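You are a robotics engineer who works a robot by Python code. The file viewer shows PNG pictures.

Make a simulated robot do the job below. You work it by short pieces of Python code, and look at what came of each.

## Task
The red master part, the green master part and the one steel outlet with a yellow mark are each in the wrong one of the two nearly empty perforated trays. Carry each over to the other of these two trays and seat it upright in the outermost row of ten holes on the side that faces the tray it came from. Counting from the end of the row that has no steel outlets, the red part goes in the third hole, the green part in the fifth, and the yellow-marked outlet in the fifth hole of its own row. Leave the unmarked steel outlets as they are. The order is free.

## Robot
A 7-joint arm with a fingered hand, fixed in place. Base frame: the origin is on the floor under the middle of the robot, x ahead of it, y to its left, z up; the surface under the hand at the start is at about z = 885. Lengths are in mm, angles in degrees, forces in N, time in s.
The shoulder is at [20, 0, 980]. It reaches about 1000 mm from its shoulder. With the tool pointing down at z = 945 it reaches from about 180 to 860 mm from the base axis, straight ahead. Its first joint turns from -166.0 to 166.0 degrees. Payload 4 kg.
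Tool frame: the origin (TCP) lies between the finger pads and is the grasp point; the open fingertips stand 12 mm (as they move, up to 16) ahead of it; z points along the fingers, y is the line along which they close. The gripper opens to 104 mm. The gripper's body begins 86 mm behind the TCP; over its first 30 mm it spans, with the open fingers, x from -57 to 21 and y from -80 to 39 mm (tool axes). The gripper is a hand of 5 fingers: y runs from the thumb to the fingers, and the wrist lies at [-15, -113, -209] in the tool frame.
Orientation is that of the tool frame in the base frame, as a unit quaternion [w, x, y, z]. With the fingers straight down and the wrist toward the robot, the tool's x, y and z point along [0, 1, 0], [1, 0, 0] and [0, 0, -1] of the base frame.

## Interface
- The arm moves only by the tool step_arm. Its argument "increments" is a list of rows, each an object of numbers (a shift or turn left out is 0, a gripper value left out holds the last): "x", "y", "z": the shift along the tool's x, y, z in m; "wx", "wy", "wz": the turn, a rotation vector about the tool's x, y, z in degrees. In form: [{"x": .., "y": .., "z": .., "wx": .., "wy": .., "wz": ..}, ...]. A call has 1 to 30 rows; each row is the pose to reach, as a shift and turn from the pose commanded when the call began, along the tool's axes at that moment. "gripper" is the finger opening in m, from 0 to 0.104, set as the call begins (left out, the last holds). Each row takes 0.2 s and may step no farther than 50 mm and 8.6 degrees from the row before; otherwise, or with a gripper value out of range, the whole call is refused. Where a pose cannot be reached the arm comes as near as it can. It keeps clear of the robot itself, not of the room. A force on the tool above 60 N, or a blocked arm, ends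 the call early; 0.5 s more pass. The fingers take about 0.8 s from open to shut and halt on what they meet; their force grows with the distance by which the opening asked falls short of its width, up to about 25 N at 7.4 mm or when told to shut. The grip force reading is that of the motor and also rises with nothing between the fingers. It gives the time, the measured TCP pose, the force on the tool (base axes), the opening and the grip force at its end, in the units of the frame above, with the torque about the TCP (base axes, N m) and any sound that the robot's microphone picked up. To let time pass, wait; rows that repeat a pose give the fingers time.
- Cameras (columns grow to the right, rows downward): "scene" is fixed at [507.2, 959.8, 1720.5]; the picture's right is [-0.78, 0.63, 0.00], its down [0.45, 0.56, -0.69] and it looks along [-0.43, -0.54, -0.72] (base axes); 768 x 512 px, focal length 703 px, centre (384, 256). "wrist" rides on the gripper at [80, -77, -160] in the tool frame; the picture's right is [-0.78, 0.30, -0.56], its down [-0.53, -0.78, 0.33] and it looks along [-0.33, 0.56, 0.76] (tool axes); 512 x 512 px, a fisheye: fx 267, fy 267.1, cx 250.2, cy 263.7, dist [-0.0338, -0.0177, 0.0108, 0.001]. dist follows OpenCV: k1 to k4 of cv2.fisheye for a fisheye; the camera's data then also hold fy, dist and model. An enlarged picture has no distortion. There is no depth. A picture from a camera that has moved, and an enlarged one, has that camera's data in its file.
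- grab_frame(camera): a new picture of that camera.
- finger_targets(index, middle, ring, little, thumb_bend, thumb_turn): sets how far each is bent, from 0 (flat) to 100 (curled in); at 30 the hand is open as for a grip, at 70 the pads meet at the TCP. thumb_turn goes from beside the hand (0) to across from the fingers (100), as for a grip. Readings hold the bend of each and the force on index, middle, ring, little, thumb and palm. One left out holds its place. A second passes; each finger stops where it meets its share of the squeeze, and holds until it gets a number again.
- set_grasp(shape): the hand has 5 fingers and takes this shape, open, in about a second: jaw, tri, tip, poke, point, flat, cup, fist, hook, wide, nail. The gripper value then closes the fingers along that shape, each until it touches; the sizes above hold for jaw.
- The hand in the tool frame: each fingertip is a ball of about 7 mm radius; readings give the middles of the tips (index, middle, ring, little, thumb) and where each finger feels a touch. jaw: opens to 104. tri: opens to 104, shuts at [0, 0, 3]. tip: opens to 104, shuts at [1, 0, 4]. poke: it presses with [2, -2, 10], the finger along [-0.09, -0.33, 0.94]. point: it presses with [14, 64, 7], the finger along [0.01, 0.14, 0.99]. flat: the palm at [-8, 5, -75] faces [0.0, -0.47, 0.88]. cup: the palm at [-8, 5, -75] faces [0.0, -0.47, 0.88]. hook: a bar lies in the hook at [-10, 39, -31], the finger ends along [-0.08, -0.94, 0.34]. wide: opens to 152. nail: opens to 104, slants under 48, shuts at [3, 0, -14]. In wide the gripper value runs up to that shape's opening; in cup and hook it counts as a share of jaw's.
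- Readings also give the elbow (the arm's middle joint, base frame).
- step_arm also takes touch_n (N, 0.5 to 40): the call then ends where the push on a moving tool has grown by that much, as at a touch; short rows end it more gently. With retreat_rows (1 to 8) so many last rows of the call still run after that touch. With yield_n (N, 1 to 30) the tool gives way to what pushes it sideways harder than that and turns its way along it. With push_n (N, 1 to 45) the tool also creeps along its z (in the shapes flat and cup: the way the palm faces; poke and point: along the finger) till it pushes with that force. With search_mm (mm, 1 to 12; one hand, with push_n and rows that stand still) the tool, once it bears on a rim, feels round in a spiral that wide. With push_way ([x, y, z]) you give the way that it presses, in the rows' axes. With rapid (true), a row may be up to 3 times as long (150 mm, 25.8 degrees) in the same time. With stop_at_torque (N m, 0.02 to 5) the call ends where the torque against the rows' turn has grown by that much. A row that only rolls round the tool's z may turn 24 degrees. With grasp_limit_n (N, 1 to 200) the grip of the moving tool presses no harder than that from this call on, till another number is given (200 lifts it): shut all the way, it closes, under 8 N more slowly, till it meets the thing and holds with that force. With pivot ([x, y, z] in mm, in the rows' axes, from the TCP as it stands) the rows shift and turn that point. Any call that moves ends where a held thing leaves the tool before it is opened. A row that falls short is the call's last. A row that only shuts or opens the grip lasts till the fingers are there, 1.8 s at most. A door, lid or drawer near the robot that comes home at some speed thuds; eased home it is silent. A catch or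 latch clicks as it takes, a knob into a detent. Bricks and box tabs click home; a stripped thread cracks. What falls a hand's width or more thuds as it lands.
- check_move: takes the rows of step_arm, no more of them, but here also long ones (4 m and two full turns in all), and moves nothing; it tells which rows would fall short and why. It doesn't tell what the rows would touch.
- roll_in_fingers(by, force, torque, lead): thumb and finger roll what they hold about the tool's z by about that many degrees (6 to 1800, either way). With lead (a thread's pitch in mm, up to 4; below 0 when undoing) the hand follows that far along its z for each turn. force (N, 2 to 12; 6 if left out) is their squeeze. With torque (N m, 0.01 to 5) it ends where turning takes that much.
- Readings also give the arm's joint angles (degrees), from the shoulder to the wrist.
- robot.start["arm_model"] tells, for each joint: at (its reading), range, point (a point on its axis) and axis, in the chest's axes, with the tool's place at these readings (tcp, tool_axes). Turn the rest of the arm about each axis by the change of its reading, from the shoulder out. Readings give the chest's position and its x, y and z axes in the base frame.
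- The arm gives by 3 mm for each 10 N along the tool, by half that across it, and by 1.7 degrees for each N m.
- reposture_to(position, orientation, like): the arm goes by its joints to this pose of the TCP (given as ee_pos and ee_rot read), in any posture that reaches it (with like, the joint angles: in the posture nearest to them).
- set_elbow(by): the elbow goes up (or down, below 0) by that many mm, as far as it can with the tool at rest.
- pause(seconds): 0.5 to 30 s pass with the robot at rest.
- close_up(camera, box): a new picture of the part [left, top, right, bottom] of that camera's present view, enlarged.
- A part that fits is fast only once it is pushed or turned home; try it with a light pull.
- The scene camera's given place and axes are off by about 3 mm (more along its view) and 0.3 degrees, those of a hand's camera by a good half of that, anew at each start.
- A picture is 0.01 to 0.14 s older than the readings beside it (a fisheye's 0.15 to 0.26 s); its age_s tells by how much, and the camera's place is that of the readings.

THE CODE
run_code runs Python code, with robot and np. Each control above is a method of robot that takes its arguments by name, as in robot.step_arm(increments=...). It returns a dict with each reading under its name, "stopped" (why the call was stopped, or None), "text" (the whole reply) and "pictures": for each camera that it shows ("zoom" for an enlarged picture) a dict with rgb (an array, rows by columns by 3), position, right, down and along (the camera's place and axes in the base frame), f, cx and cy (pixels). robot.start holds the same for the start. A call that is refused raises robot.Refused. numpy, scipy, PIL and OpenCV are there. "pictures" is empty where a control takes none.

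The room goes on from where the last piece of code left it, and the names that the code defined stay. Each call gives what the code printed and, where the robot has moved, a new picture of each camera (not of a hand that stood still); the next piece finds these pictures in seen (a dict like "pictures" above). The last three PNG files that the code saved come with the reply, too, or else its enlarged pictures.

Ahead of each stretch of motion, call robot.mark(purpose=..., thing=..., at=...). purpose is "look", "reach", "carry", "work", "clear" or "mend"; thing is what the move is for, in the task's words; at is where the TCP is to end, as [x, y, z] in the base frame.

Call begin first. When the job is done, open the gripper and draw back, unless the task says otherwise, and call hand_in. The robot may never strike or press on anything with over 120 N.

Request:
begin()

```text
The code runs in /workdir/runs/start0.
time_s: 0.0
ee_pos: [215.9, 375.7, 1207.2]
ee_rot: [0.0, 0.707, 0.707, 0.001]
contact_force: [-0.4, -0.3, 0.5]
ft_torque: [0.04, -0.07, -0.02]
finger_gap: 103.5
gripper_force: 0.0
shape: jaw
bend: [30.0, 30.0, 30.0, 30.0, 30.0, 97.0]
finger forces: [0.0, 0.1, 0.0, 0.0, 0.0, 0.0]
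fingertips: [[6.6, 57.9, 3.0], [-11.1, 58.9, 4.5], [-28.1, 59.1, 0.0], [-43.3, 55.8, -19.0], [-0.1, -59.2, 1.5]]
joint angles: [32.7, -35.2, 66.9, 82.7, 10.0, 80.8, 40.0]
elbow: [-164.8, 117.2, 1292.1]
chest position: [0.3, -0.1, 979.1]
chest axes: [[1.0, 0.0, 0.0], [0.0, 1.0, 0.0], [0.0, 0.0, 1.0]]
at 0 s; pictures: scene, wrist
```

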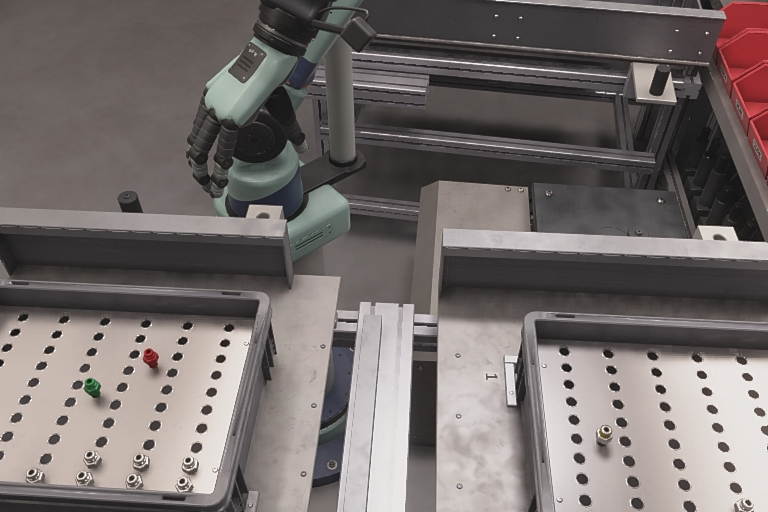

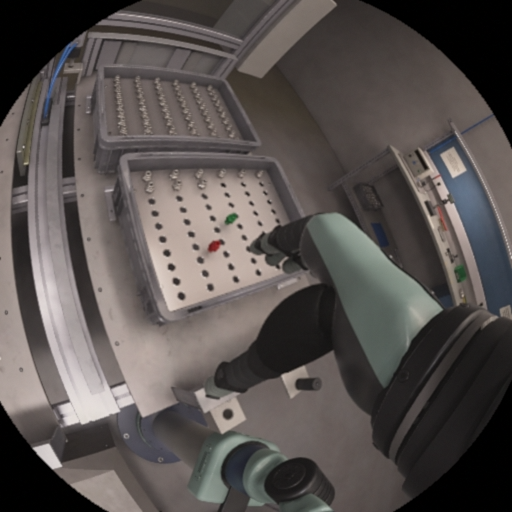

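```python
import numpy as np, cv2
from PIL import Image
s=robot.start
print(s.keys())
for k,v in s.items():
    if k not in('pictures','text'): print(k,v)
for c,p in s['pictures'].items():
    print(c,{k:v for k,v in p.items() if k!='rgb'})
r=robot.close_up(camera='scene',box=[0,280,290,512])
Image.fromarray(r['pictures']['zoom']['rgb']).save('a.png')
print({k:v for k,v in r['pictures']['zoom'].items() if k!='rgb'}, r['pictures']['zoom']['rgb'].shape)
r=robot.close_up(camera='scene',box=[500,300,768,512])
Image.fromarray(r['pictures']['zoom']['rgb']).save('b.png')
```

```text
dict_keys(['stopped', 'text', 'time_s', 'ee_pos', 'ee_rot', 'contact_force', 'ft_torque', 'finger_gap', 'gripper_force', 'shape', 'bend', 'finger forces', 'fingertips', 'joint angles', 'elbow', 'chest position', 'chest axes', 'pictures', 'arm_model'])
stopped None
time_s 0.0
ee_pos [215.9, 375.7, 1207.2]
ee_rot [0.0, 0.707, 0.707, 0.001]
contact_force [-0.4, -0.3, 0.5]
ft_torque [0.04, -0.07, -0.02]
finger_gap 103.5
gripper_force 0.0
shape jaw
bend [30.0, 30.0, 30.0, 30.0, 30.0, 97.0]
finger forces [0.0, 0.1, 0.0, 0.0, 0.0, 0.0]
fingertips [[6.6, 57.9, 3.0], [-11.1, 58.9, 4.5], [-28.1, 59.1, 0.0], [-43.3, 55.8, -19.0], [-0.1, -59.2, 1.5]]
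joint angles [32.7, -35.2, 66.9, 82.7, 10.0, 80.8, 40.0]
elbow [-164.8, 117.2, 1292.1]
chest position [0.3, -0.1, 979.1]
chest axes [[1.0, 0.0, 0.0], [0.0, 1.0, 0.0], [0.0, 0.0, 1.0]]
arm_model {'at': [32.73, -35.22, 66.93, 82.7, 9.98, 80.77, 40.03], 'range': [[-164.0, 164.0], [-84.0, 118.0], [-147.0, 147.0], [2.0, 152.0], [-164.0, 164.0], [-115.0, 115.0], [-172.0, 172.0]], 'point': [[20.0, 0.0, -190.0], [20.0, 0.0, 0.0], [-35.3, 35.6, 93.1], [-164.4, 118.5, 310.4], [-79.4, 195.8, 350.3], [101.2, 360.0, 435.1], [143.4, 360.1, 379.2]], 'axis': [[0.0, 0.0, -1.0], [0.5407, 0.8412, 0.0], [-0.4852, 0.3118, 0.8169], [-0.4203, 0.736, -0.5306], [0.6989, 0.6356, 0.328], [-0.5142, 0.7653, -0.3872], [0.6028, 0.0014, -0.7979]], 'slides': [False, False, False, False, False, False, False], 'tcp': [214.9, 375.3, 226.0], 'tool_axes': [[-0.0013, 1.0, 0.0007], [1.0, 0.0013, 0.0012], [0.0012, 0.0007, -1.0]]}
scene {'position': array([ 507.2,  959.8, 1720.5]), 'right': array([-0.7773,  0.6291,  0.    ]), 'down': array([ 0.4548,  0.5619, -0.691 ]), 'along': array([-0.4347, -0.5371, -0.7229]), 'f': 703.4, 'cx': 384.0, 'cy': 256.0, 'age_s': 0.078}
wrist {'position': array([ 135.3,  456. , 1367.8]), 'right': array([ 0.2964, -0.776 ,  0.5567]), 'down': array([-0.7761, -0.5354, -0.3332]), 'along': array([ 0.5566, -0.3333, -0.761 ]), 'f': 267.0, 'cx': 250.2, 'cy': 263.7, 'fy': 267.1, 'dist': array([-0.0338, -0.0177,  0.0108,  0.001 ]), 'model': 'fisheye', 'age_s': 0.196}
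{'position': array([ 507.2,  959.8, 1720.5]), 'right': array([-0.7773,  0.6291,  0.    ]), 'down': array([ 0.4548,  0.5619, -0.691 ]), 'along': array([-0.4347, -0.5371, -0.7229]), 'f': 1552.2, 'cx': 847.4, 'cy': -53.0, 'age_s': 0.078} (512, 768, 3)
at 0 s; pictures: a.png, b.png
```

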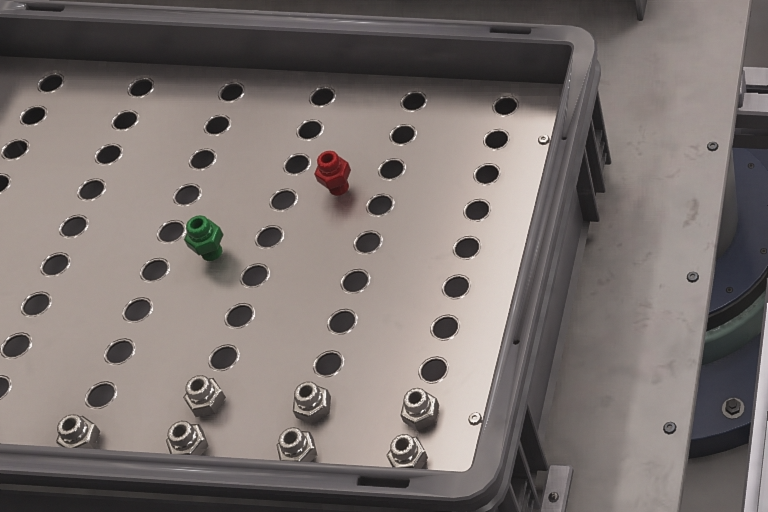

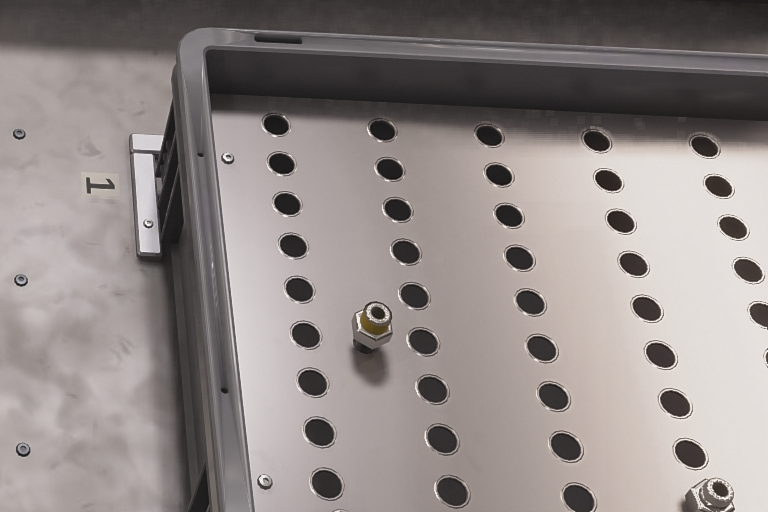

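```python
def cu(cam,box,name=None):
    r=robot.close_up(camera=cam,box=box); p=r['pictures']['zoom']
    if name: Image.fromarray(p['rgb']).save(name)
    return p
zr=cu('scene',[70,335,190,415],'a.png')
zy=cu('scene',[550,400,670,480],'b.png')
zw=cu('wrist',[110,140,310,340],'c.png')
print({k:v for k,v in zw.items() if k!='rgb'},zw['rgb'].shape)
```

```text
{'position': array([ 135.3,  456. , 1367.8]), 'right': array([ 0.2964, -0.776 ,  0.5567]), 'down': array([-0.7761, -0.5354, -0.3332]), 'along': array([ 0.5566, -0.3333, -0.761 ]), 'f': 565.6, 'cx': 369.4, 'cy': 324.5, 'age_s': 0.196} (512, 512, 3)
at 0 s; pictures: a.png, b.png, c.png
```

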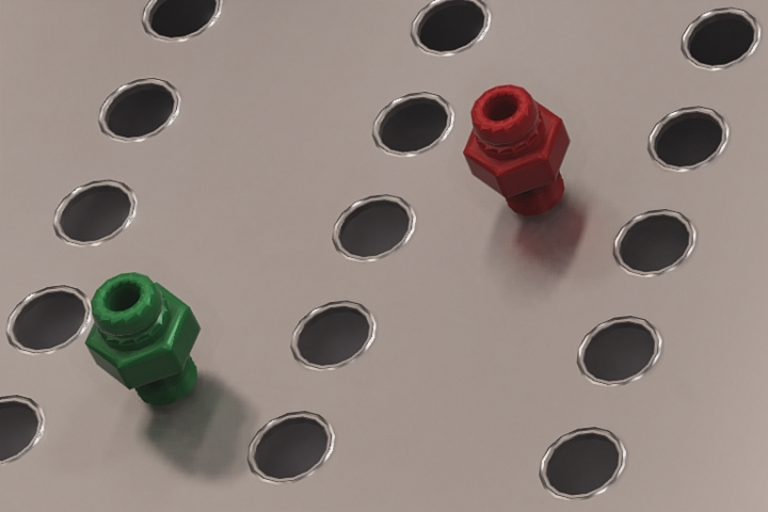

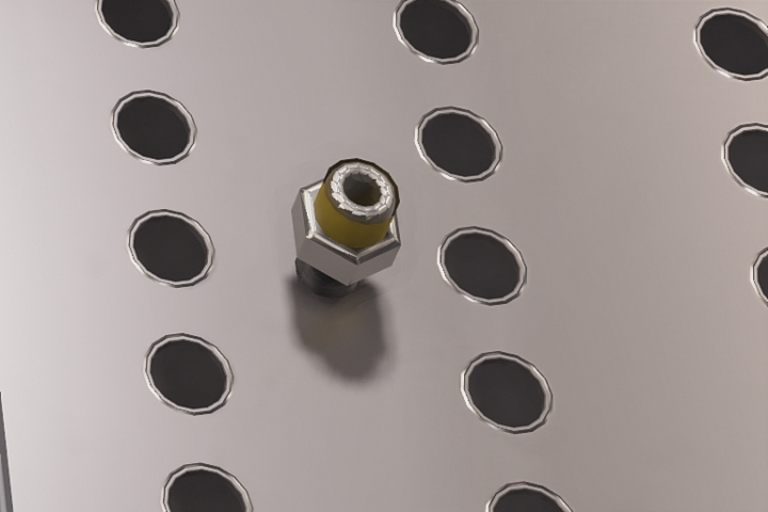

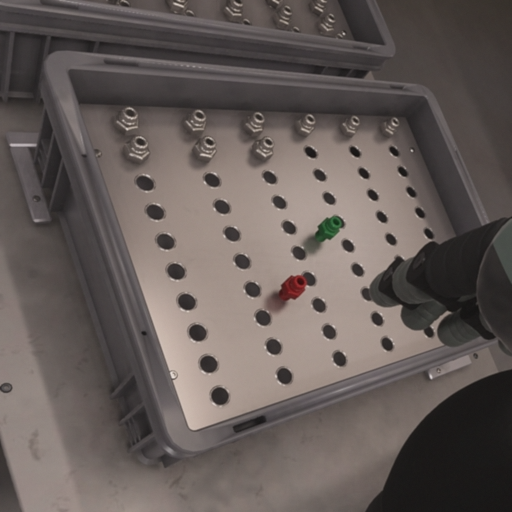

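```python
def ray(p,u,v):
    if p.get('model')=='fisheye':
        K=np.array([[p['f'],0,p['cx']],[0,p['fy'],p['cy']],[0,0,1.]])
        x,y=cv2.fisheye.undistortPoints(np.array([[[u,v]]],float),K,np.array(p['dist'],float))[0,0]
    else:
        x=(u-p['cx'])/p['f']; y=(v-p['cy'])/p['f']
    d=p['right']*x+p['down']*y+p['along']
    return np.array(p['position'],float), d/np.linalg.norm(d)
def onz(p,u,v,z):
    o,d=ray(p,u,v); return o+d*(z-o[2])/d[2]
def proj(p,X):
    X=np.atleast_2d(X)-p['position']
    c=np.stack([X@p['right'],X@p['down'],X@p['along']],1)
    if p.get('model')=='fisheye':
        K=np.array([[p['f'],0,p['cx']],[0,p['fy'],p['cy']],[0,0,1.]])
        return cv2.fisheye.projectPoints(c[None],np.zeros(3),np.zeros(3),K,np.array(p['dist'],float))[0][0]
    return np.stack([p['cx']+p['f']*c[:,0]/c[:,2],p['cy']+p['f']*c[:,1]/c[:,2]],1)
def tri(rays):
    A=np.zeros((3,3));b=np.zeros(3)
    for o,d in rays:
        M=np.eye(3)-np.outer(d,d);A+=M;b+=M@o
    X=np.linalg.solve(A,b)
    return X,[round(float(np.linalg.norm(np.cross(X-o,d))),2) for o,d in rays]
def holes(p,thr=75,amin=40,amax=5000):
    g=cv2.GaussianBlur(p['rgb'].max(2),(0,0),0.8)
    m=(g<thr).astype(np.uint8)
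    cs,_=cv2.findContours(m,cv2.RETR_LIST,cv2.CHAIN_APPROX_NONE)
    out=[]
    for c in cs:
        a=cv2.contourArea(c)
        if a<amin or a>amax or len(c)<10: continue
        (x,y),(w,h),ang=cv2.fitEllipse(c)
        if abs(np.pi*w*h/4/a-1)<0.06 and min(w,h)/max(w,h)>0.45: out.append((x,y,w,h))
    return np.array(out)
zA=cu('scene',[0,280,290,512]); zB=cu('scene',[500,300,768,512])
hA=holes(zA,85); hB=holes(zB,85); hW=holes(zw,70,25)
print(len(hA),len(hB),len(hW))
# first-row correspondences
sA=[(506,104),(496,139),(487,174),(477,210),(467,247),(456,286),(445,327),(433,369),(413,101),(323,96),(231,92),(328,363),(224,357),(101,394)]
sW=[(220,396),(208,363),(197,332),(186,301),(176,271),(165,241),(155,211),(145,182),(284,375),(339,359),(388,343),(212,179),(269,177),(311,152)]
def near(H,q):
    d=np.linalg.norm(H[:,:2]-q,axis=1);i=d.argmin()
    return H[i,:2] if d[i]<5 else np.array(q,float)
for a,w in zip(sA,sW):
    X,e=tri([ray(zA,*near(hA,a)),ray(zw,*near(hW,w))]);print(X.round(1),e)
```

```text
49 37 37
[298.8 371.4 963.1] [2.07, 2.07]
[316.4 390.3 962.9] [2.05, 2.05]
[333.8 409.4 963.4] [2.02, 2.02]
[351.2 428.3 964. ] [1.93, 1.93]
[368.5 447.2 964.2] [1.92, 1.92]
[385.8 466.1 964.6] [1.85, 1.85]
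[403.1 484.9 964.9] [1.76, 1.76]
[420.4 503.8 965.3] [1.69, 1.69]
[341.6 331.8 962. ] [1.83, 1.83]
[383.4 292.7 962.1] [1.15, 1.15]
[426.3 252.9 961.2] [1.03, 1.03]
[462.7 464.8 965. ] [1.47, 1.47]
[505.1 425.6 964.7] [1.18, 1.18]
[564.5 405.5 964.7] [0.99, 0.99]
at 0 s; pictures: 007_zoom.png, 008_zoom.png
```

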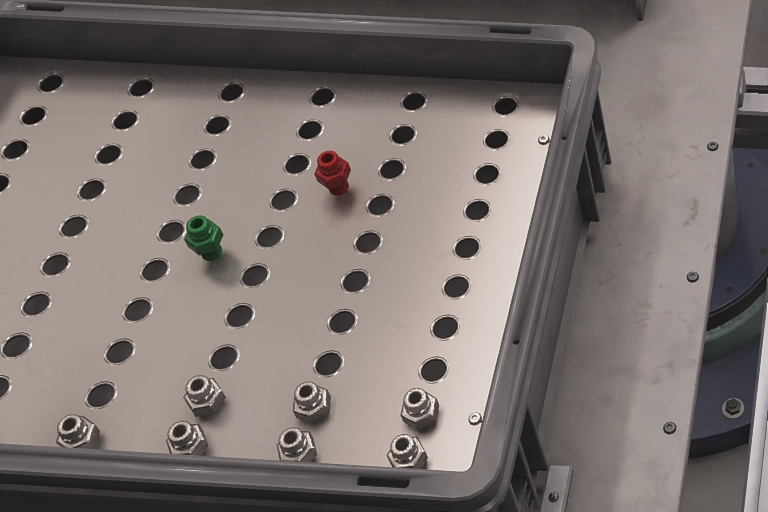

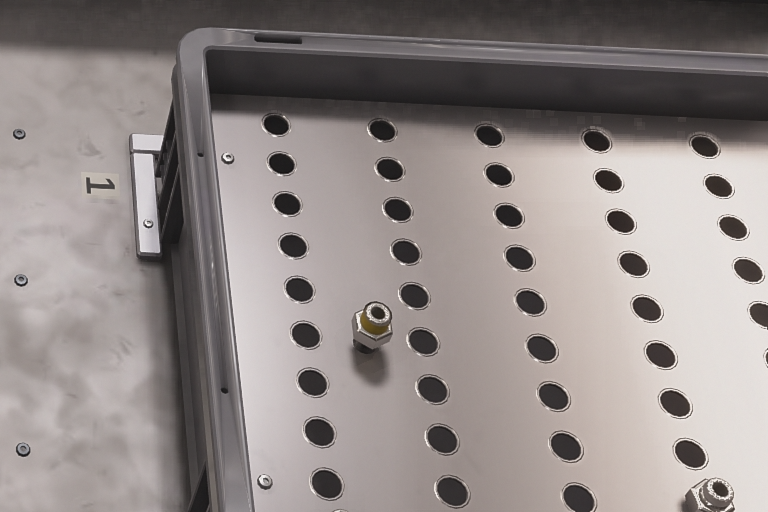

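```python
Z0=963.5
def gridfit(p,H,z,o_px,a_px,b_px):
    P=np.array([onz(p,h[0],h[1],z)[:2] for h in H])
    o=onz(p,*o_px,z)[:2];a=onz(p,*a_px,z)[:2]-o;b=onz(p,*b_px,z)[:2]-o
    for it in range(4):
        ij=np.linalg.solve(np.array([a,b]).T,(P-o).T).T; r=np.round(ij)
        ok=(np.abs(ij-r).max(1)<0.3)
        A=np.c_[np.ones(ok.sum()),r[ok]]
        c,*_=np.linalg.lstsq(A,P[ok],rcond=None);o,a,b=c
    res=P[ok]-A@c
    print('o',o.round(2),'a',a.round(2),np.linalg.norm(a).round(2),np.degrees(np.arctan2(a[1],a[0])).round(2),'b',b.round(2),np.linalg.norm(b).round(2),np.degrees(np.arctan2(b[1],b[0])).round(2),'rms',res.std().round(2),ok.sum())
    return o,a,b,r[ok],H[ok]
gA=gridfit(zA,hA,Z0,(506,104),(496,139),(413,101))
gB=gridfit(zB,hB,Z0,(276,124),(281,163),(382,130))
gW=gridfit(zw,hW,Z0,(220,396),(208,363),(284,375))
for nm,p,H in(('A',zA,hA),('B',zB,hB)):
    d=[max(h[2],h[3])/p['f']*np.dot(onz(p,h[0],h[1],Z0)-p['position'],p['along']) for h in H]; print(nm,np.median(d))
# parts
print('red base',onz(zr,535,192,Z0),'green base',onz(zr,167,380,Z0),'yellow base',onz(zy,328,272,Z0))
print('red top',tri([ray(zr,504,106),ray(zw,299,281)]),'green top',tri([ray(zr,124,294),ray(zw,337,221)]))
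# tray rim A corners
print('rim',tri([ray(zA,510,30),ray(zw,251,423)]), tri([ray(zA,383,482),ray(zw,124,63)]),tri([ray(zA,516,342),ray(zw,75,155)]))
z1=cu('scene',[130,335,172,380],'a.png'); z2=cu('scene',[70,365,115,410],'b.png'); z3=cu('wrist',[195,200,255,260],'c.png')
```

```text
o [299.15 370.44] a [17.43 18.66] 25.54 46.96 b [ 42.09 -38.75] 57.21 -42.63 rms 2.42 41
o [-22.93 682.07] a [17.22 18.79] 25.49 47.51 b [-42.2   38.77] 57.3 137.43 rms 0.04 35
o [296.99 373.16] a [17.6  18.85] 25.79 46.97 b [ 42.38 -39.4 ] 57.86 -42.91 rms 0.14 37
A 13.493004859399276
B 13.703455865567276
red base [407.24525043 361.39190897 963.5       ] green base [483.35517639 356.85325871 963.5       ] yellow base [ 44.2098655  797.89776142 963.5       ]
red top (array([406.10120845, 363.85151691, 993.34667825]), [1.38, 1.38]) green top (array([482.83423337, 358.58570392, 994.80024601]), [0.16, 0.16])
rim (array([ 277.65201496,  350.96509492, 1000.05711541]), [1.49, 1.49]) (array([ 473.19205837,  563.51732702, 1003.69888146]), [0.27, 0.27]) (array([ 382.38155362,  541.87788554, 1003.39821688]), [4.37, 4.37])
at 0 s; pictures: a.png, b.png, c.png
```

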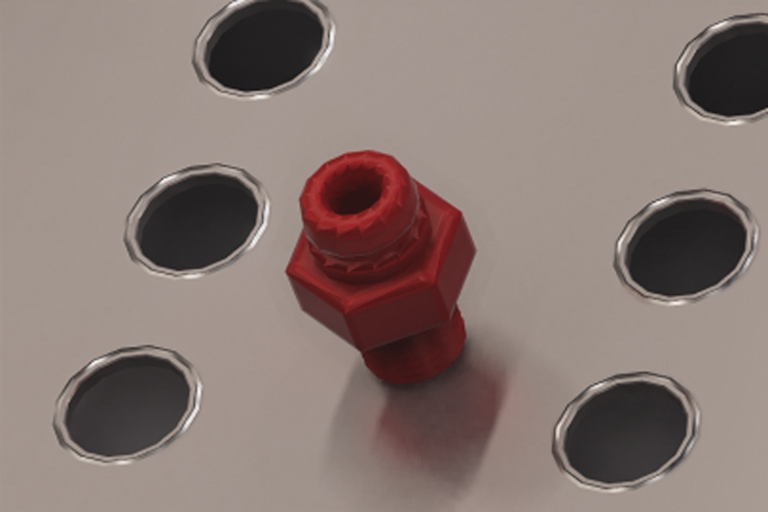

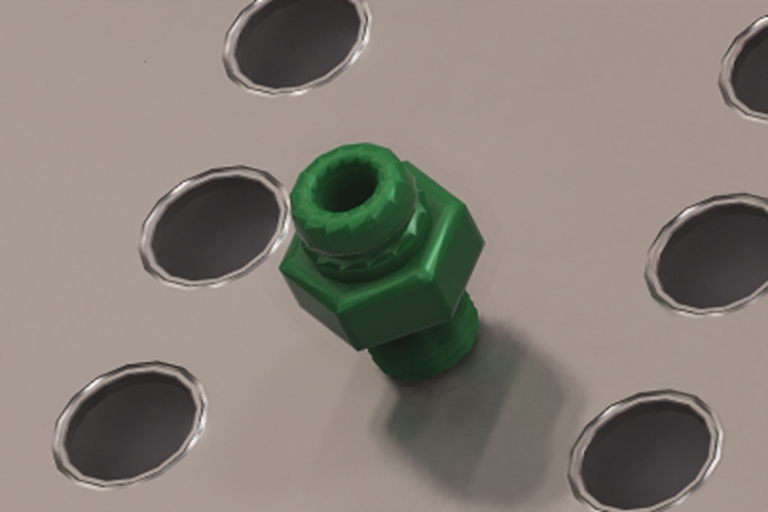

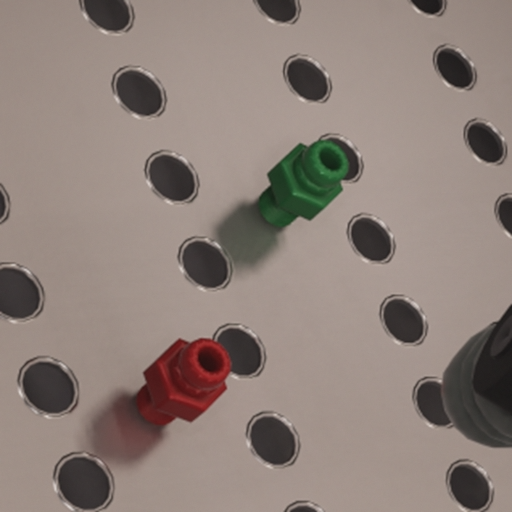

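```python
def gridfit(p,H,z,o_px,a_px,b_px,pr=True):
    P=np.array([onz(p,h[0],h[1],z)[:2] for h in H])
    o=onz(p,*o_px,z)[:2];a=onz(p,*a_px,z)[:2]-o;b=onz(p,*b_px,z)[:2]-o
    for tol in (8,5,3,1.5,0.7):
        ij=np.linalg.solve(np.array([a,b]).T,(P-o).T).T; r=np.round(ij)
        ok=np.linalg.norm(P-(o+r@np.array([a,b])),axis=1)<tol
        A=np.c_[np.ones(ok.sum()),r[ok]]
        c,*_=np.linalg.lstsq(A,P[ok],rcond=None);o,a,b=c
    res=P[ok]-A@c
    if pr: print('o',o.round(2),'a',a.round(2),np.linalg.norm(a).round(2),np.degrees(np.arctan2(a[1],a[0])).round(2),'b',b.round(2),np.linalg.norm(b).round(2),np.degrees(np.arctan2(b[1],b[0])).round(2),'rms',res.std().round(2),ok.sum())
    return o,a,b,r[ok],H[ok]
gA=gridfit(zA,hA[np.maximum(hA[:,2],hA[:,3])>17],Z0,(506,104),(496,139),(413,101))
from scipy.optimize import least_squares
# hexagon corners in z1 (red): top face and bottom face
topc=[(288,270),(345,313),(437,281),(461,210)]; botc=[(299,305),(357,349),(451,318),(477,250)]
def hexfit(p,topc,botc,basec,topcen,z0,x0):
    def f(q):
        x,y,R,ph,h1,h2,h3=q; r=[]
        for k,c in enumerate(topc): r+=list(proj(p,[x+R*np.cos(ph+k*np.pi/3),y+R*np.sin(ph+k*np.pi/3),z0+h2])[0]-c)
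        for k,c in enumerate(botc): r+=list(proj(p,[x+R*np.cos(ph+k*np.pi/3),y+R*np.sin(ph+k*np.pi/3),z0+h1])[0]-c)
        r+=list(proj(p,[x,y,z0])[0]-basec)+list(proj(p,[x,y,z0+h3])[0]-topcen)
        return r
    s=least_squares(f,x0); return s.x,np.round(s.fun,1)
print(hexfit(z1,topc,botc,(414,343),(354,189),Z0,[407,361,11,0,12,20,31]))
def circ(c,r,n=60,ax=None):
    t=np.linspace(0,2*np.pi,n+1)
    if ax is None: e1,e2=np.array([1,0,0.]),np.array([0,1,0.])
    else:
        e1=np.cross(ax,[0,1,0.]);e1/=np.linalg.norm(e1);e2=np.cross(ax,e1)
    return np.array(c)+r*(np.outer(np.cos(t),e1)+np.outer(np.sin(t),e2))
def draw(p,curves,name,col=(0,255,255)):
    im=p['rgb'].copy()
    for c in curves:
        cv2.polylines(im,[np.round(proj(p,c)*16).astype(np.int32)],False,col,1,cv2.LINE_AA,4)
    Image.fromarray(im).save(name)
q,_=hexfit(z1,topc,botc,(414,343),(354,189),Z0,[407,361,11,0,12,20,31])
o,a,b=gA[:3]
cs=[circ([q[0],q[1],Z0],6),circ([q[0],q[1],Z0+q[6]-1.5],6.6),circ([q[0],q[1],Z0+q[6]-5.5],6.6)]+[circ([*(o+i*a+j*b),Z0],6.75) for i in range(8) for j in range(4)]
draw(z1,cs,'a.png')
z4=cu('scene',[0,170,384,426],'b.png'); z5=cu('wrist',[60,300,340,512],'c.png')
```

```text
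o [300.21 369.95] a [17.29 18.73] 25.49 47.29 b [ 42.19 -38.77] 57.3 -42.58 rms 0.07 39
(array([ 4.07077702e+02,  3.61621765e+02,  9.88268780e+00, -2.56882931e-01,
        1.28075195e+01,  1.97832104e+01,  2.94135103e+01]), array([-2.7, -0.1,  0.1, -0.3, -2.8,  1.6,  1.6,  0.5,  1.7,  1.3,  3.2,
       -0.1, -2.2,  0.8, -0.1, -3.1,  1.9, -0.8, -0.6,  0.2]))
at 0 s; pictures: a.png, b.png, c.png
```

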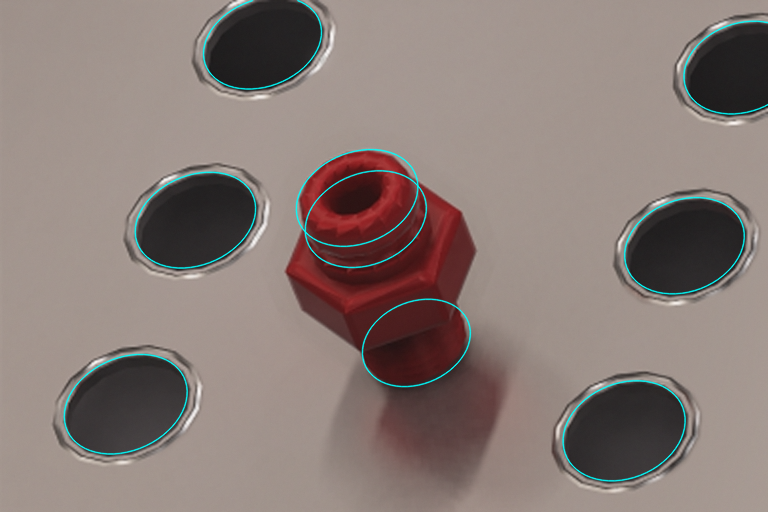

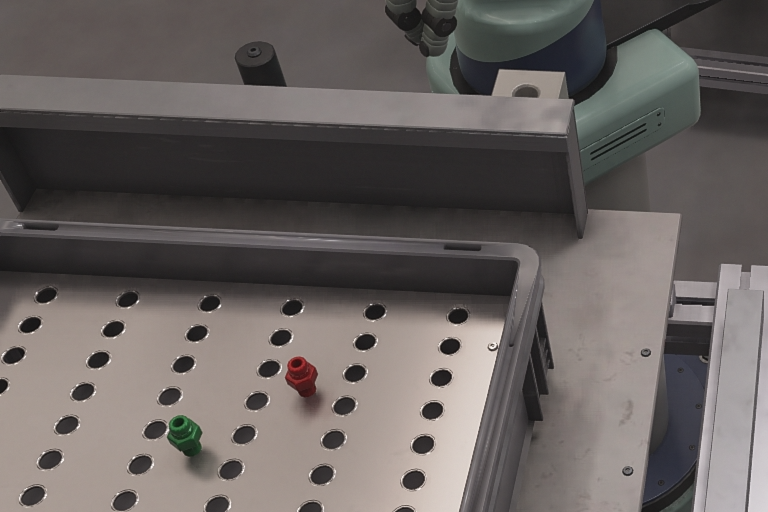

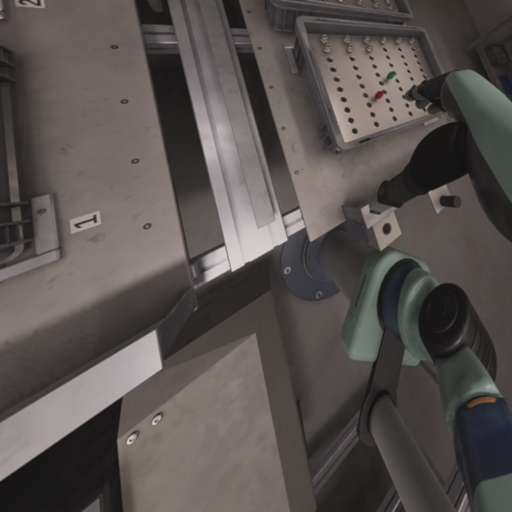

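```python
from scipy.spatial.transform import Rotation as Rot
sc=robot.start['pictures']['scene']
print('guard B',tri([ray(sc,444,229),ray(z5,162,368)]),tri([ray(sc,443,248),ray(z5,157,329)]))
print('bar',tri([ray(sc,364,315),ray(z5,275,222)]))
qg=hexfit(z2,[(281,265),(339,315),(434,283),(467,206)],[(293,298),(358,350),(452,318),(485,243)],(422,336),(346,185),Z0,[483,357,10,0,12,20,30]);print(qg[0].round(2),np.degrees(qg[0][3]),qg[1])
zy1=cu('scene',[583,413,625,455],'a.png')
def Rof(r):
    w,x,y,z=r['ee_rot']; return Rot.from_quat([x,y,z,w]).as_matrix()
def Ryaw(deg):
    t=np.radians(deg); y=np.array([np.cos(t),np.sin(t),0]); z=np.array([0,0,-1.]); return np.c_[np.cross(y,z),y,z]
last=robot.start
def rows_for(poses,cur=None):
    cur=cur or last
    p0=np.array(cur['ee_pos']);R0=Rof(cur);rows=[]
    for p,R in poses:
        d=R0.T@(np.array(p)-p0)/1000; w=Rot.from_matrix(R0.T@R).as_rotvec(degrees=True)
        rows.append(dict(x=d[0],y=d[1],z=d[2],wx=w[0],wy=w[1],wz=w[2]))
    return [{k:float(v) for k,v in r.items()} for r in rows]
def show(r):
    for k in('stopped','time_s','ee_pos','ee_rot','contact_force','ft_torque','finger_gap','gripper_force','bend','finger forces','fingertips','joint angles','elbow'):
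        print(k,r.get(k))
print(robot.check_move(increments=rows_for([([407,362,1050],Ryaw(75)),([407,362,983],Ryaw(75)),([407,362,1060],Ryaw(75)),([11,720,1060],Ryaw(82)),([11,720,974],Ryaw(82)),([44,798,983],Ryaw(82)),([369,445,1060],Ryaw(55)),([369,445,974],Ryaw(55)),([483,357,983],Ryaw(75))]))['text'])
robot.mark(purpose='reach',thing='red master part',at=[407,362,983])
last=robot.set_grasp(shape='tri'); show(last)
```

```text
guard B (array([ -29.78536196,  440.58841693, 1004.2072559 ]), [3.24, 3.24]) (array([ -6.63835058, 465.25820133, 999.14297517]), [3.89, 3.89])
bar (array([ 94.13614349, 406.42330323, 866.13044076]), [4.07, 4.07])
[ 4.8323e+02  3.5683e+02  9.9300e+00 -2.7000e-01  1.2500e+01  1.9170e+01
  2.9140e+01] -15.56208949087337 [-2.   2.8 -2.1 -0.2 -2.1  0.4  1.  -0.1  5.   3.9 -2.4 -1.3 -1.9 -0.6
  0.8 -2.9  4.1 -2.2 -0.1  0.1]
every row is in reach
fingertips at the last pose, as now bent (base frame): [[491.0, 414.0, 979.0], [508.0, 411.0, 978.0], [524.0, 407.0, 982.0], [538.0, 401.0, 1001.0], [467.0, 300.0, 980.0]]
stopped None
time_s 0.9
ee_pos [215.9, 375.7, 1207.2]
ee_rot [0.0, 0.707, 0.707, 0.001]
contact_force [0.5, -0.3, 0.3]
ft_torque [0.01, -0.01, -0.02]
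finger_gap 102.1
gripper_force 0.1
bend [31.0, 30.0, 92.0, 92.0, 30.0, 97.0]
finger forces [0.1, 0.0, 0.0, 0.1, 0.1, 0.0]
fingertips [[9.3, 57.8, 3.1], [-8.7, 58.8, 3.0], [-25.4, -8.3, -51.0], [-36.6, -8.7, -55.7], [-0.1, -59.2, 1.5]]
joint angles [32.7, -35.2, 66.9, 82.7, 10.0, 80.8, 40.0]
elbow [-164.8, 117.2, 1292.1]
at 1 s; pictures: scene, wrist, a.png
```

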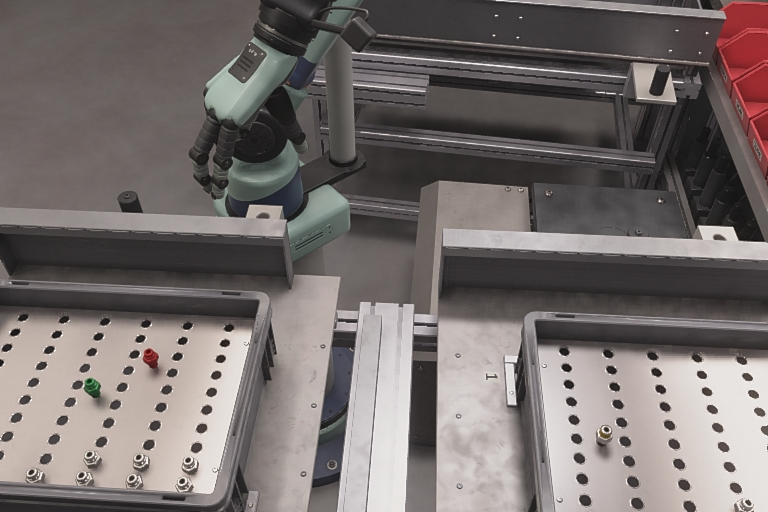

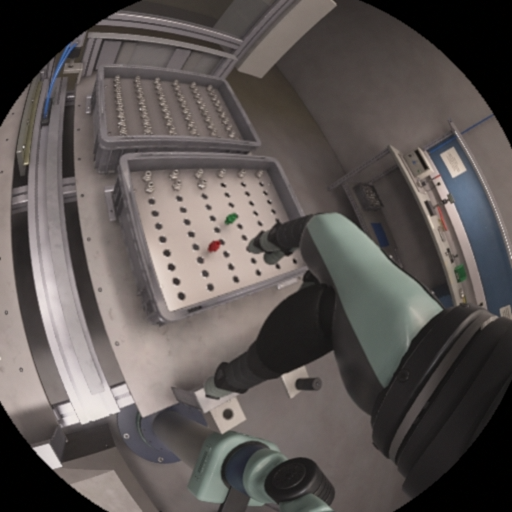

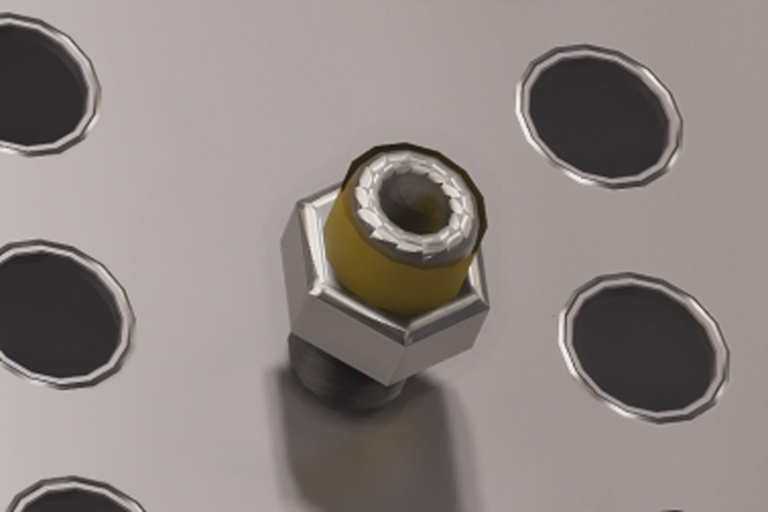

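```python
from scipy.spatial.transform import Slerp
def path(pts,R1,n,cur=None,ease=0.3,rspan=(0,1)):
    "Bezier from the present pose through control points, eased"
    cur=cur or last
    P=np.array([cur['ee_pos']]+[list(p) for p in pts],float);R0=Rof(cur)
    from scipy.special import comb
    m=len(P)-1;t=np.linspace(0,1,400)
    C=sum(comb(m,k)*np.outer(t**k*(1-t)**(m-k),P[k]) for k in range(m+1))
    L=np.r_[0,np.cumsum(np.linalg.norm(np.diff(C,axis=0),axis=1))];L/=L[-1]
    tt=(np.arange(n)+.5)/n; v=np.minimum(1,np.minimum(tt,1-tt)/ease); s=np.cumsum(v)/v.sum()
    sl=Slerp([0,1],Rot.from_matrix([R0,R1]))
    return [(np.array([np.interp(x,L,C[:,k]) for k in range(3)]),sl(np.clip((x-rspan[0])/(rspan[1]-rspan[0]),0,1)).as_matrix()) for x in s]
def go(poses,**kw):
    global last
    last=robot.step_arm(increments=rows_for(poses),**kw); show(last); return last
W=[]  # wrist views for calibration
zs0=[cu('wrist',[110,140,310,340])]
W.append(dict(r=last,pics=zs0))
P=path([[330,366,1190],[407,362,1110],[407,362,1018]],Ryaw(75),14,rspan=(0,0.95))
go(P,gripper=0.036)
zw1=cu('wrist',[130,140,370,380],'a.png')
print({k:v for k,v in zw1.items() if k!='rgb'})
```

```text
stopped None
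time_s 4.1
ee_pos [405.1, 361.0, 1016.9]
ee_rot [-0.001, 0.13, 0.992, -0.003]
contact_force [-0.3, 0.5, -0.2]
ft_torque [0.0, -0.01, -0.01]
finger_gap 37.1
gripper_force 0.1
bend [56.0, 56.0, 95.0, 96.0, 56.0, 100.0]
finger forces [0.1, 0.1, 0.0, 0.0, 0.0, 0.0]
fingertips [[9.3, 25.0, 4.5], [-9.1, 24.9, 4.5], [-25.2, -7.2, -56.0], [-36.6, -8.1, -61.8], [0.3, -25.6, 2.5]]
joint angles [21.9, 32.2, 77.5, 95.6, -19.3, 43.5, -21.0]
elbow [209.7, -75.4, 1301.3]
{'position': array([ 307.3,  308.2, 1179.5]), 'right': array([0.8274, 0.0887, 0.5546]), 'down': array([ 0.3156, -0.8902, -0.3286]), 'along': array([ 0.4645,  0.4469, -0.7645]), 'f': 477.0, 'cx': 256.3, 'cy': 265.1, 'age_s': 0.188}
at 4 s; pictures: scene, wrist, a.png
```

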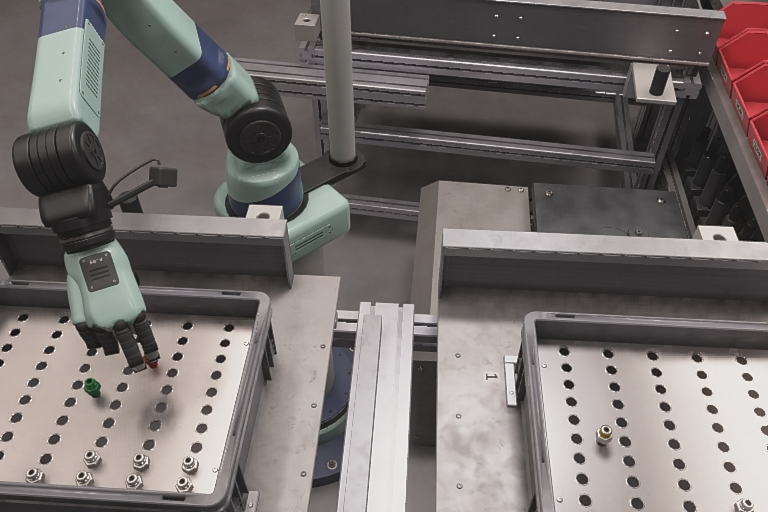

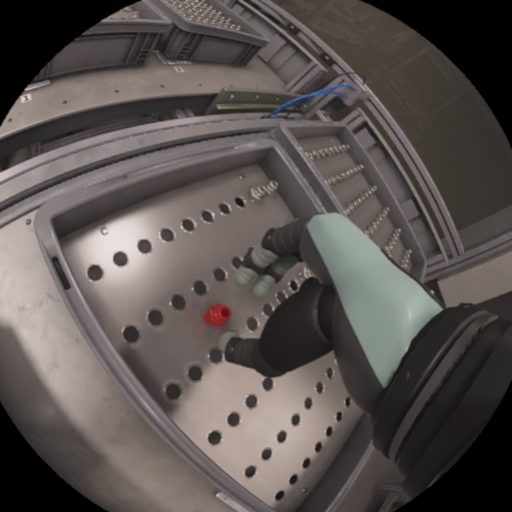

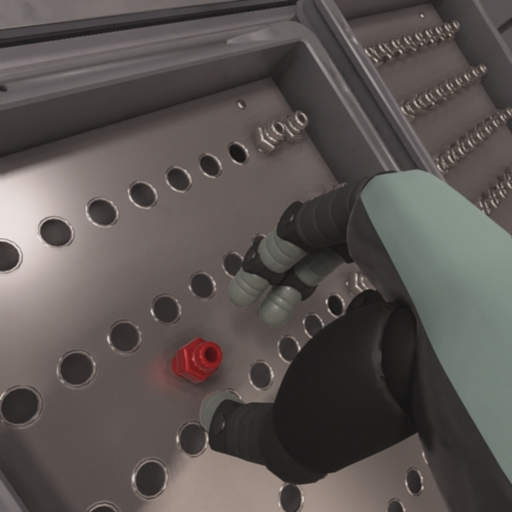

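```python
def tips(r): return np.array(r['ee_pos'])+np.array(r['fingertips'])@Rof(r).T
def sph(p,c,rad):
    ax=c-p['position'];ax/=np.linalg.norm(ax); return circ(c,rad,ax=ax)
zw2=cu('wrist',[190,255,295,360])
zw3=cu('wrist',[70,180,330,460])
T=tips(last)
o,a,b=gA[:3]
draw(zw2,[sph(zw2,T[i],7) for i in(0,1,4)]+[circ([q[0],q[1],Z0],5.75),circ([q[0],q[1],Z0+29.4],3.2)]+[circ([*(o+i*a+j*b),Z0],6.75) for i in range(8) for j in range(4)],'a.png')
draw(zw3,[circ([*(o+i*a+j*b),Z0],6.75) for i in range(8) for j in range(6)],'b.png')
zs1=cu('scene',[100,320,190,390]); draw(zs1,[sph(zs1,T[i],7) for i in(0,1,4)],'c.png')
```

```text
at 4 s; pictures: a.png, b.png, c.png
```

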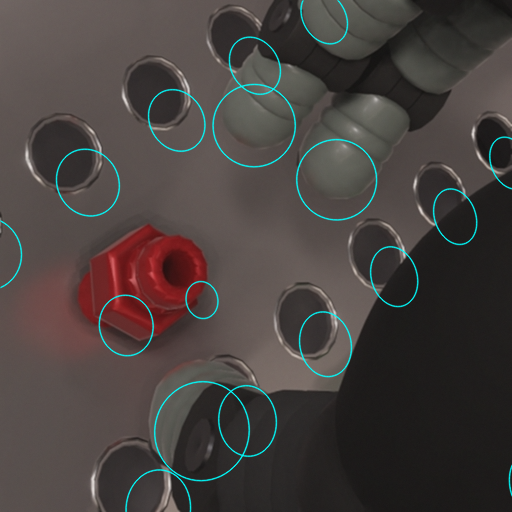

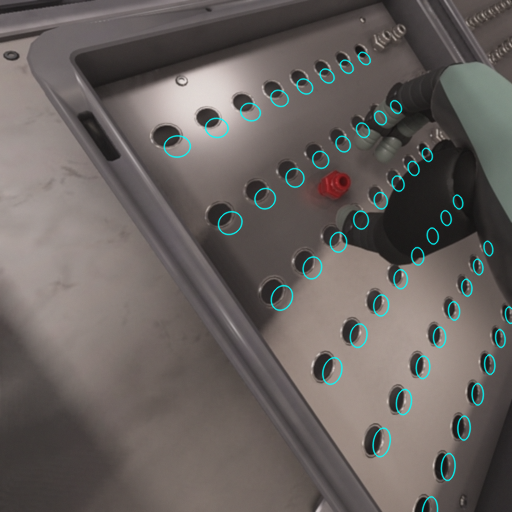

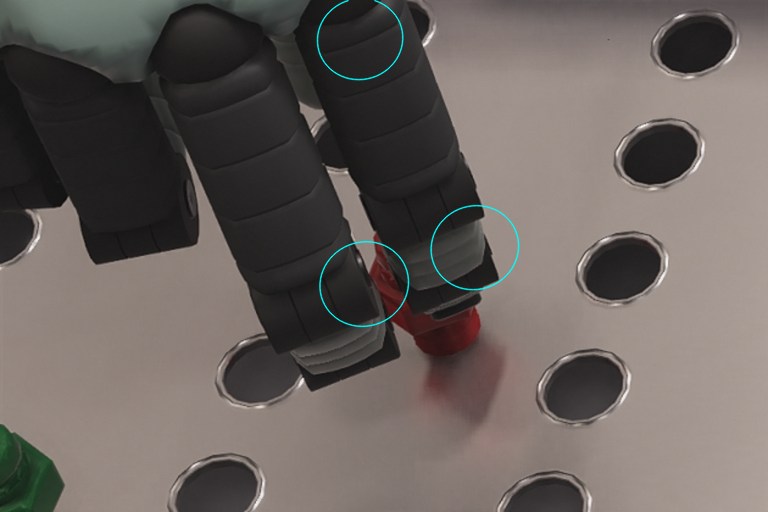

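```python
from scipy.ndimage import map_coordinates, gaussian_filter
from scipy.optimize import minimize
def findhole(p,c,rng=3.0,g=None):
    "refine a hole centre c (3D, on the plate) in picture p; returns pixel, score, shift"
    if g is None: g=np.log(gaussian_filter(p['rgb'].astype(float).mean(2),0.7)+10)
    S=6;n=int((rng+10)*S);xs=np.arange(-n,n+1)/S
    X,Y=np.meshgrid(xs,xs);uv=proj(p,np.c_[X.ravel()+c[0],Y.ravel()+c[1],np.full(X.size,c[2])])
    h,w=g.shape
    u0=proj(p,circ(c,9))
    if u0.min()<0 or u0[:,0].max()>w-1 or u0[:,1].max()>h-1: return None
    I=map_coordinates(g,[uv[:,1],uv[:,0]],order=1,mode='nearest').reshape(X.shape)
    t=np.linspace(0,2*np.pi,48,endpoint=False);cs,sn=np.cos(t),np.sin(t)
    def vals(d):
        f=lambda r: map_coordinates(I,[(d[1]+r*sn)*S+n,(d[0]+r*cs)*S+n],order=1)
        return f(7.2)-f(6.3)
    sc_=lambda d: np.tanh(vals(d)/0.5).mean()
    gr=np.arange(-rng,rng+.01,0.6)
    best=max(((sc_((x,y)),x,y) for x in gr for y in gr))
    m=minimize(lambda d:-sc_(d),best[1:],method='Nelder-Mead',options=dict(xatol=.01,fatol=1e-4,initial_simplex=np.array(best[1:])+np.array([[0,0],[.3,0],[0,.3]])))
    frac=(vals(m.x)>0.08).mean()
    return proj(p,[c[0]+m.x[0],c[1]+m.x[1],c[2]])[0],frac,m.x
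# parameters: scene dt,dr | wrist dt,dr | A x,y,z,yaw | B x,y,yaw | pitch a,b
par=np.r_[np.zeros(12),300.2,370,963.5,47.35,-22.9,682.1,47.45,25.5,57.3]
def hole(t,i,j,x=None):
    x=par if x is None else x
    if t=='A': o=x[12:14];yw=x[15];sg=-1
    else: o=x[16:18];yw=x[18];sg=1
    yw=np.radians(yw);u=np.array([np.cos(yw),np.sin(yw)]);w=np.array([-u[1],u[0]])
    return np.array([*(o+i*x[19]*u+sg*j*x[20]*w),x[14]])
def corr(p,r=None,x=None,e=None):
    x=par if x is None else x
    p=dict(p)
    if r is None: dt=x[0:3];D=Rot.from_rotvec(x[3:6],degrees=True).as_matrix()
    else:
        Rt=Rof(r);dt=Rt@x[6:9];D=Rot.from_rotvec(Rt@x[9:12],degrees=True).as_matrix()
    pos=p['position']+dt
    if e is not None:
        E=Rot.from_rotvec(e[3:],degrees=True).as_matrix();tc=np.array(r['ee_pos'])
        pos=tc+E@(pos-tc)+e[:3];D=E@D
    p['position']=pos
    for k in('right','down','along'): p[k]=D@p[k]
    return p
def collect(p,r,t,off=(0,0),rng=3.0,minfrac=0.9,e=None):
    pc=corr(p,r,e=e);g=np.log(gaussian_filter(p['rgb'].astype(float).mean(2),0.7)+10);out=[]
    for i in range(9 if t=='B' else 8):
        for j in range(6):
            c=hole(t,i,j)+np.r_[off,0]
            if np.dot(c-pc['position'],pc['along'])<50: continue
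            f=findhole(pc,c,rng,g)
            if f and f[1]>=minfrac: out.append((t,i,j,f[0],f[2]+off))
    return out
OBS=[]  # (picture, view index or None, observations)
for p,t in((zA,'A'),(zB,'B')):
    ob=collect(p,None,t,rng=1.2);OBS.append((p,None,ob));print(t,len(ob),np.mean([o[4] for o in ob],0),np.std([o[4] for o in ob],0))
V=[robot.start,last]
d=onz(zw2,63,153,Z0)-hole('A',2,1);print(d)
for p,vi,off in((zw,0,(-2,2)),(zs0[0],0,(-2,2)),(zw1,1,d[:2]),(zw2,1,d[:2]),(zw3,1,d[:2])):
    ob=collect(p,V[vi],'A',off=np.array(off),rng=4.2);OBS.append((p,vi,ob));print(vi,len(ob),np.mean([o[4] for o in ob],0),np.std([o[4] for o in ob],0))
PE=None
def solve(pr=True,sp=0.3,sr=0.06):
    global par,PE
    nv=len(V)
    def f(y):
        x=y[:21];E=y[21:].reshape(nv,6);res=[]
        for p,vi,ob in OBS:
            if not ob: continue
            pc=corr(p,None if vi is None else V[vi],x,None if vi is None else E[vi])
            res.append(((proj(pc,np.array([hole(t,i,j,x) for t,i,j,_,_ in ob]))-np.array([o[3] for o in ob]))/0.4).ravel())
        res+=[x[0:3]/3.5,x[3:6]/0.3,x[6:9]/1.7,x[9:12]/0.17,(E[:,:3]/sp).ravel(),(E[:,3:]/sr).ravel()]
        return np.concatenate(res)
    y0=np.r_[par,np.zeros(6*nv)]
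    if PE is not None: y0[21:21+PE.size]=PE.ravel()
    s=least_squares(f,y0,loss='soft_l1',f_scale=2.0,x_scale='jac')
    par=s.x[:21];PE=s.x[21:].reshape(nv,6)
    if pr:
        sd=np.sqrt(np.diag(np.linalg.inv(s.jac.T@s.jac)))
        np.set_printoptions(suppress=True,linewidth=150)
        print('scene',par[:6].round(2),'\nwrist',par[6:12].round(2),sd[6:12].round(2),'\ngrid',par[12:].round(2),sd[12:21].round(2),'\npose err\n',PE.round(2),'\nmed res',np.median(np.abs(s.fun))*0.4)
solve()
```

```text
A 41 [0.15868422 0.02346022] [0.07137332 0.11285111]
B 38 [-0.13677295  0.03371044] [0.09044218 0.05797132]
[11.16001647 22.9810242   0.        ]
0 37 [-1.42202384  2.30753992] [0.91323539 0.88029821]
0 38 [-1.38747826  2.15988459] [0.91035569 0.93829139]
1 15 [11.47025646 23.13026138] [0.66508959 0.92472794]
1 3 [11.55804628 22.84284203] [0.2467893  0.31935757]
1 30 [11.27597222 22.09300173] [0.58395562 1.38597338]
scene [-4.32 24.15  0.88 -0.17  0.14 -0.28] 
wrist [19.06 -4.4   0.25  0.12 -0.1  -0.07] [0.71 0.73 1.57 0.06 0.06 0.15] 
grid [290.93 392.34 965.8   47.13 -31.08 706.44  47.13  25.56  57.35] [0.51 0.49 1.89 0.15 1.26 1.2  0.16 0.07 0.17] 
pose err
 [[ 0.07  0.1  -0.2   0.02  0.   -0.02]
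 [-0.05 -0.15  0.2  -0.01 -0.05  0.03]] 
med res 0.050690173322720966
at 4 s; pictures: none, as the robot has not moved
```

```python
par=np.r_[np.zeros(12),300.2,370,963.5,47.35,-22.9,682.1,47.45,25.5,57.3];PE=None
OBS=OBS[:4]
d=onz(zw2,63,153,Z0)-hole('A',3,1);print(d)
for p,vi,off in((zw1,1,d[:2]),(zw2,1,d[:2]),(zw3,1,d[:2])):
    ob=collect(p,V[vi],'A',off=np.array(off),rng=4.2);OBS.append((p,vi,ob));print(vi,len(ob),np.mean([o[4] for o in ob],0),np.std([o[4] for o in ob],0))
solve()
c2=corr(zw2,V[1],e=PE[1]);cs1=corr(zs1)
print('red top',tri([ray(corr(z1),354,189),ray(c2,176,267),ray(corr(z3,V[0],e=PE[0]),207,359)]))
draw(c2,[sph(c2,T[i],7) for i in(0,1,4)]+[circ(hole('A',i,j),6.75) for i in range(8) for j in range(4)],'a.png')
draw(cs1,[sph(cs1,T[i],7) for i in(0,1,4)]+[circ(hole('A',i,j),6.75) for i in range(8) for j in range(4)],'b.png')
```

```text
[-6.11669451  4.22561811  0.        ]
1 15 [-5.80645452  4.37485529] [0.66508959 0.92472794]
1 3 [-5.7186647   4.08743594] [0.2467893  0.31935757]
1 35 [-6.15675974  3.31176687] [0.67127398 1.33270902]
scene [-0.55  4.    1.4  -0.17  0.14 -0.33] 
wrist [-1.13 -1.3   0.33  0.12 -0.12 -0.03] [0.65 0.67 1.57 0.06 0.06 0.14] 
grid [294.02 371.64 965.42  47.08 -28.12 686.36  47.08  25.59  57.41] [0.51 0.5  1.83 0.14 1.14 1.1  0.15 0.07 0.15] 
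pose err
 [[-0.02 -0.   -0.13  0.02  0.01 -0.03]
 [ 0.03 -0.02  0.12 -0.01 -0.03  0.04]] 
med res 0.049325545809935534
red top (array([401.0617778 , 363.35016222, 995.23189935]), [0.08, 0.06, 0.11])
at 4 s; pictures: a.png, b.png
```

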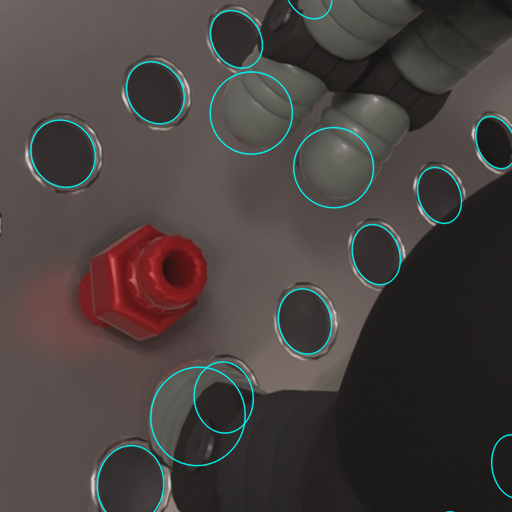

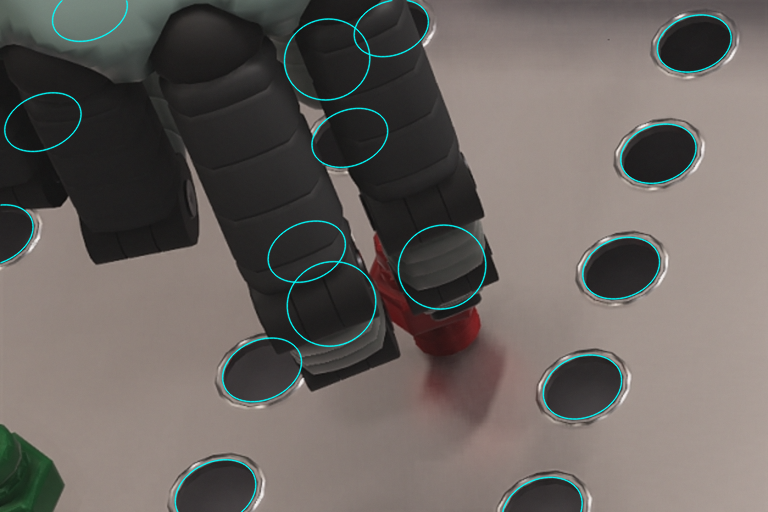

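```python
ZP=par[14]
qr,e=hexfit(corr(z1),topc,botc,(414,343),(354,189),ZP,[401,363,10,-.26,12,20,30]);print(qr.round(2),np.degrees(qr[3]))
qg,e=hexfit(corr(z2),[(281,265),(339,315),(434,283),(467,206)],[(293,298),(358,350),(452,318),(485,243)],(422,336),(346,185),ZP,[477,358,10,-.26,12,20,30]);print(qg.round(2),np.degrees(qg[3]))
qy,e=hexfit(corr(zy1),[(298,204),(313,292),(409,343),(489,308)],[(281,247),(294,334),(389,386),(471,352)],(348,358),(414,200),ZP,[40,801,10,-1.5,12,20,30]);print(qy.round(2),np.degrees(qy[3]),e)
print('green top',tri([ray(corr(z2),346,185),ray(corr(z3,V[0],e=PE[0]),327,160)]))
Rg=Ryaw(75)
pr=np.array([401.1,363.3,985.0])-Rg@np.array([0.1,0.7,0])
print(pr)
go(path([[pr[0],pr[1],1005],pr],Rg,5),gripper=0.028)
zw4=cu('wrist',[200,255,290,345]); c4=corr(zw4,last);T=tips(last)
draw(c4,[sph(c4,T[i],7) for i in(0,1,4)]+[circ([401.1,363.3,ZP+29.6],3.2)],'a.png')
zs2=cu('scene',[110,335,190,395],'b.png')
```

```text
[401.04 362.81   9.91  -0.26  12.77  19.73  29.36] -15.000984381452342
[477.33 357.72   9.95  -0.28  12.46  19.12  29.09] -15.842370864337836
[ 40.18 801.86   9.64  -1.29  11.68  19.78  29.61] -74.1881768082125 [ 1.5 -0.9 -1.   0.7 -1.7  1.7  0.3 -2.   0.2 -0.8 -0.5  1.5 -0.9  1.4 -1.4 -3.2  0.1  0.   3.3  1.5]
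green top (array([477.28793519, 358.16985914, 994.72580305]), [0.18, 0.18])
[401.01541925 362.59797002 985.        ]
stopped None
time_s 5.6
ee_pos [401.1, 364.3, 985.0]
ee_rot [0.002, 0.13, 0.991, 0.001]
contact_force [0.0, 0.3, -0.7]
ft_torque [-0.01, 0.01, 0.04]
finger_gap 24.8
gripper_force 0.1
bend [59.0, 59.0, 95.0, 96.0, 61.0, 100.0]
finger forces [0.1, 0.1, 0.0, 0.1, 0.1, 0.0]
fingertips [[9.0, 20.8, 3.7], [-8.5, 21.1, 4.3], [-24.8, -6.4, -54.2], [-37.1, -8.2, -62.1], [0.2, -21.1, 2.9]]
joint angles [20.6, 33.1, 75.0, 99.3, -20.7, 38.2, -20.6]
elbow [213.8, -74.3, 1299.2]
at 6 s; pictures: scene, wrist, a.png, b.png
```

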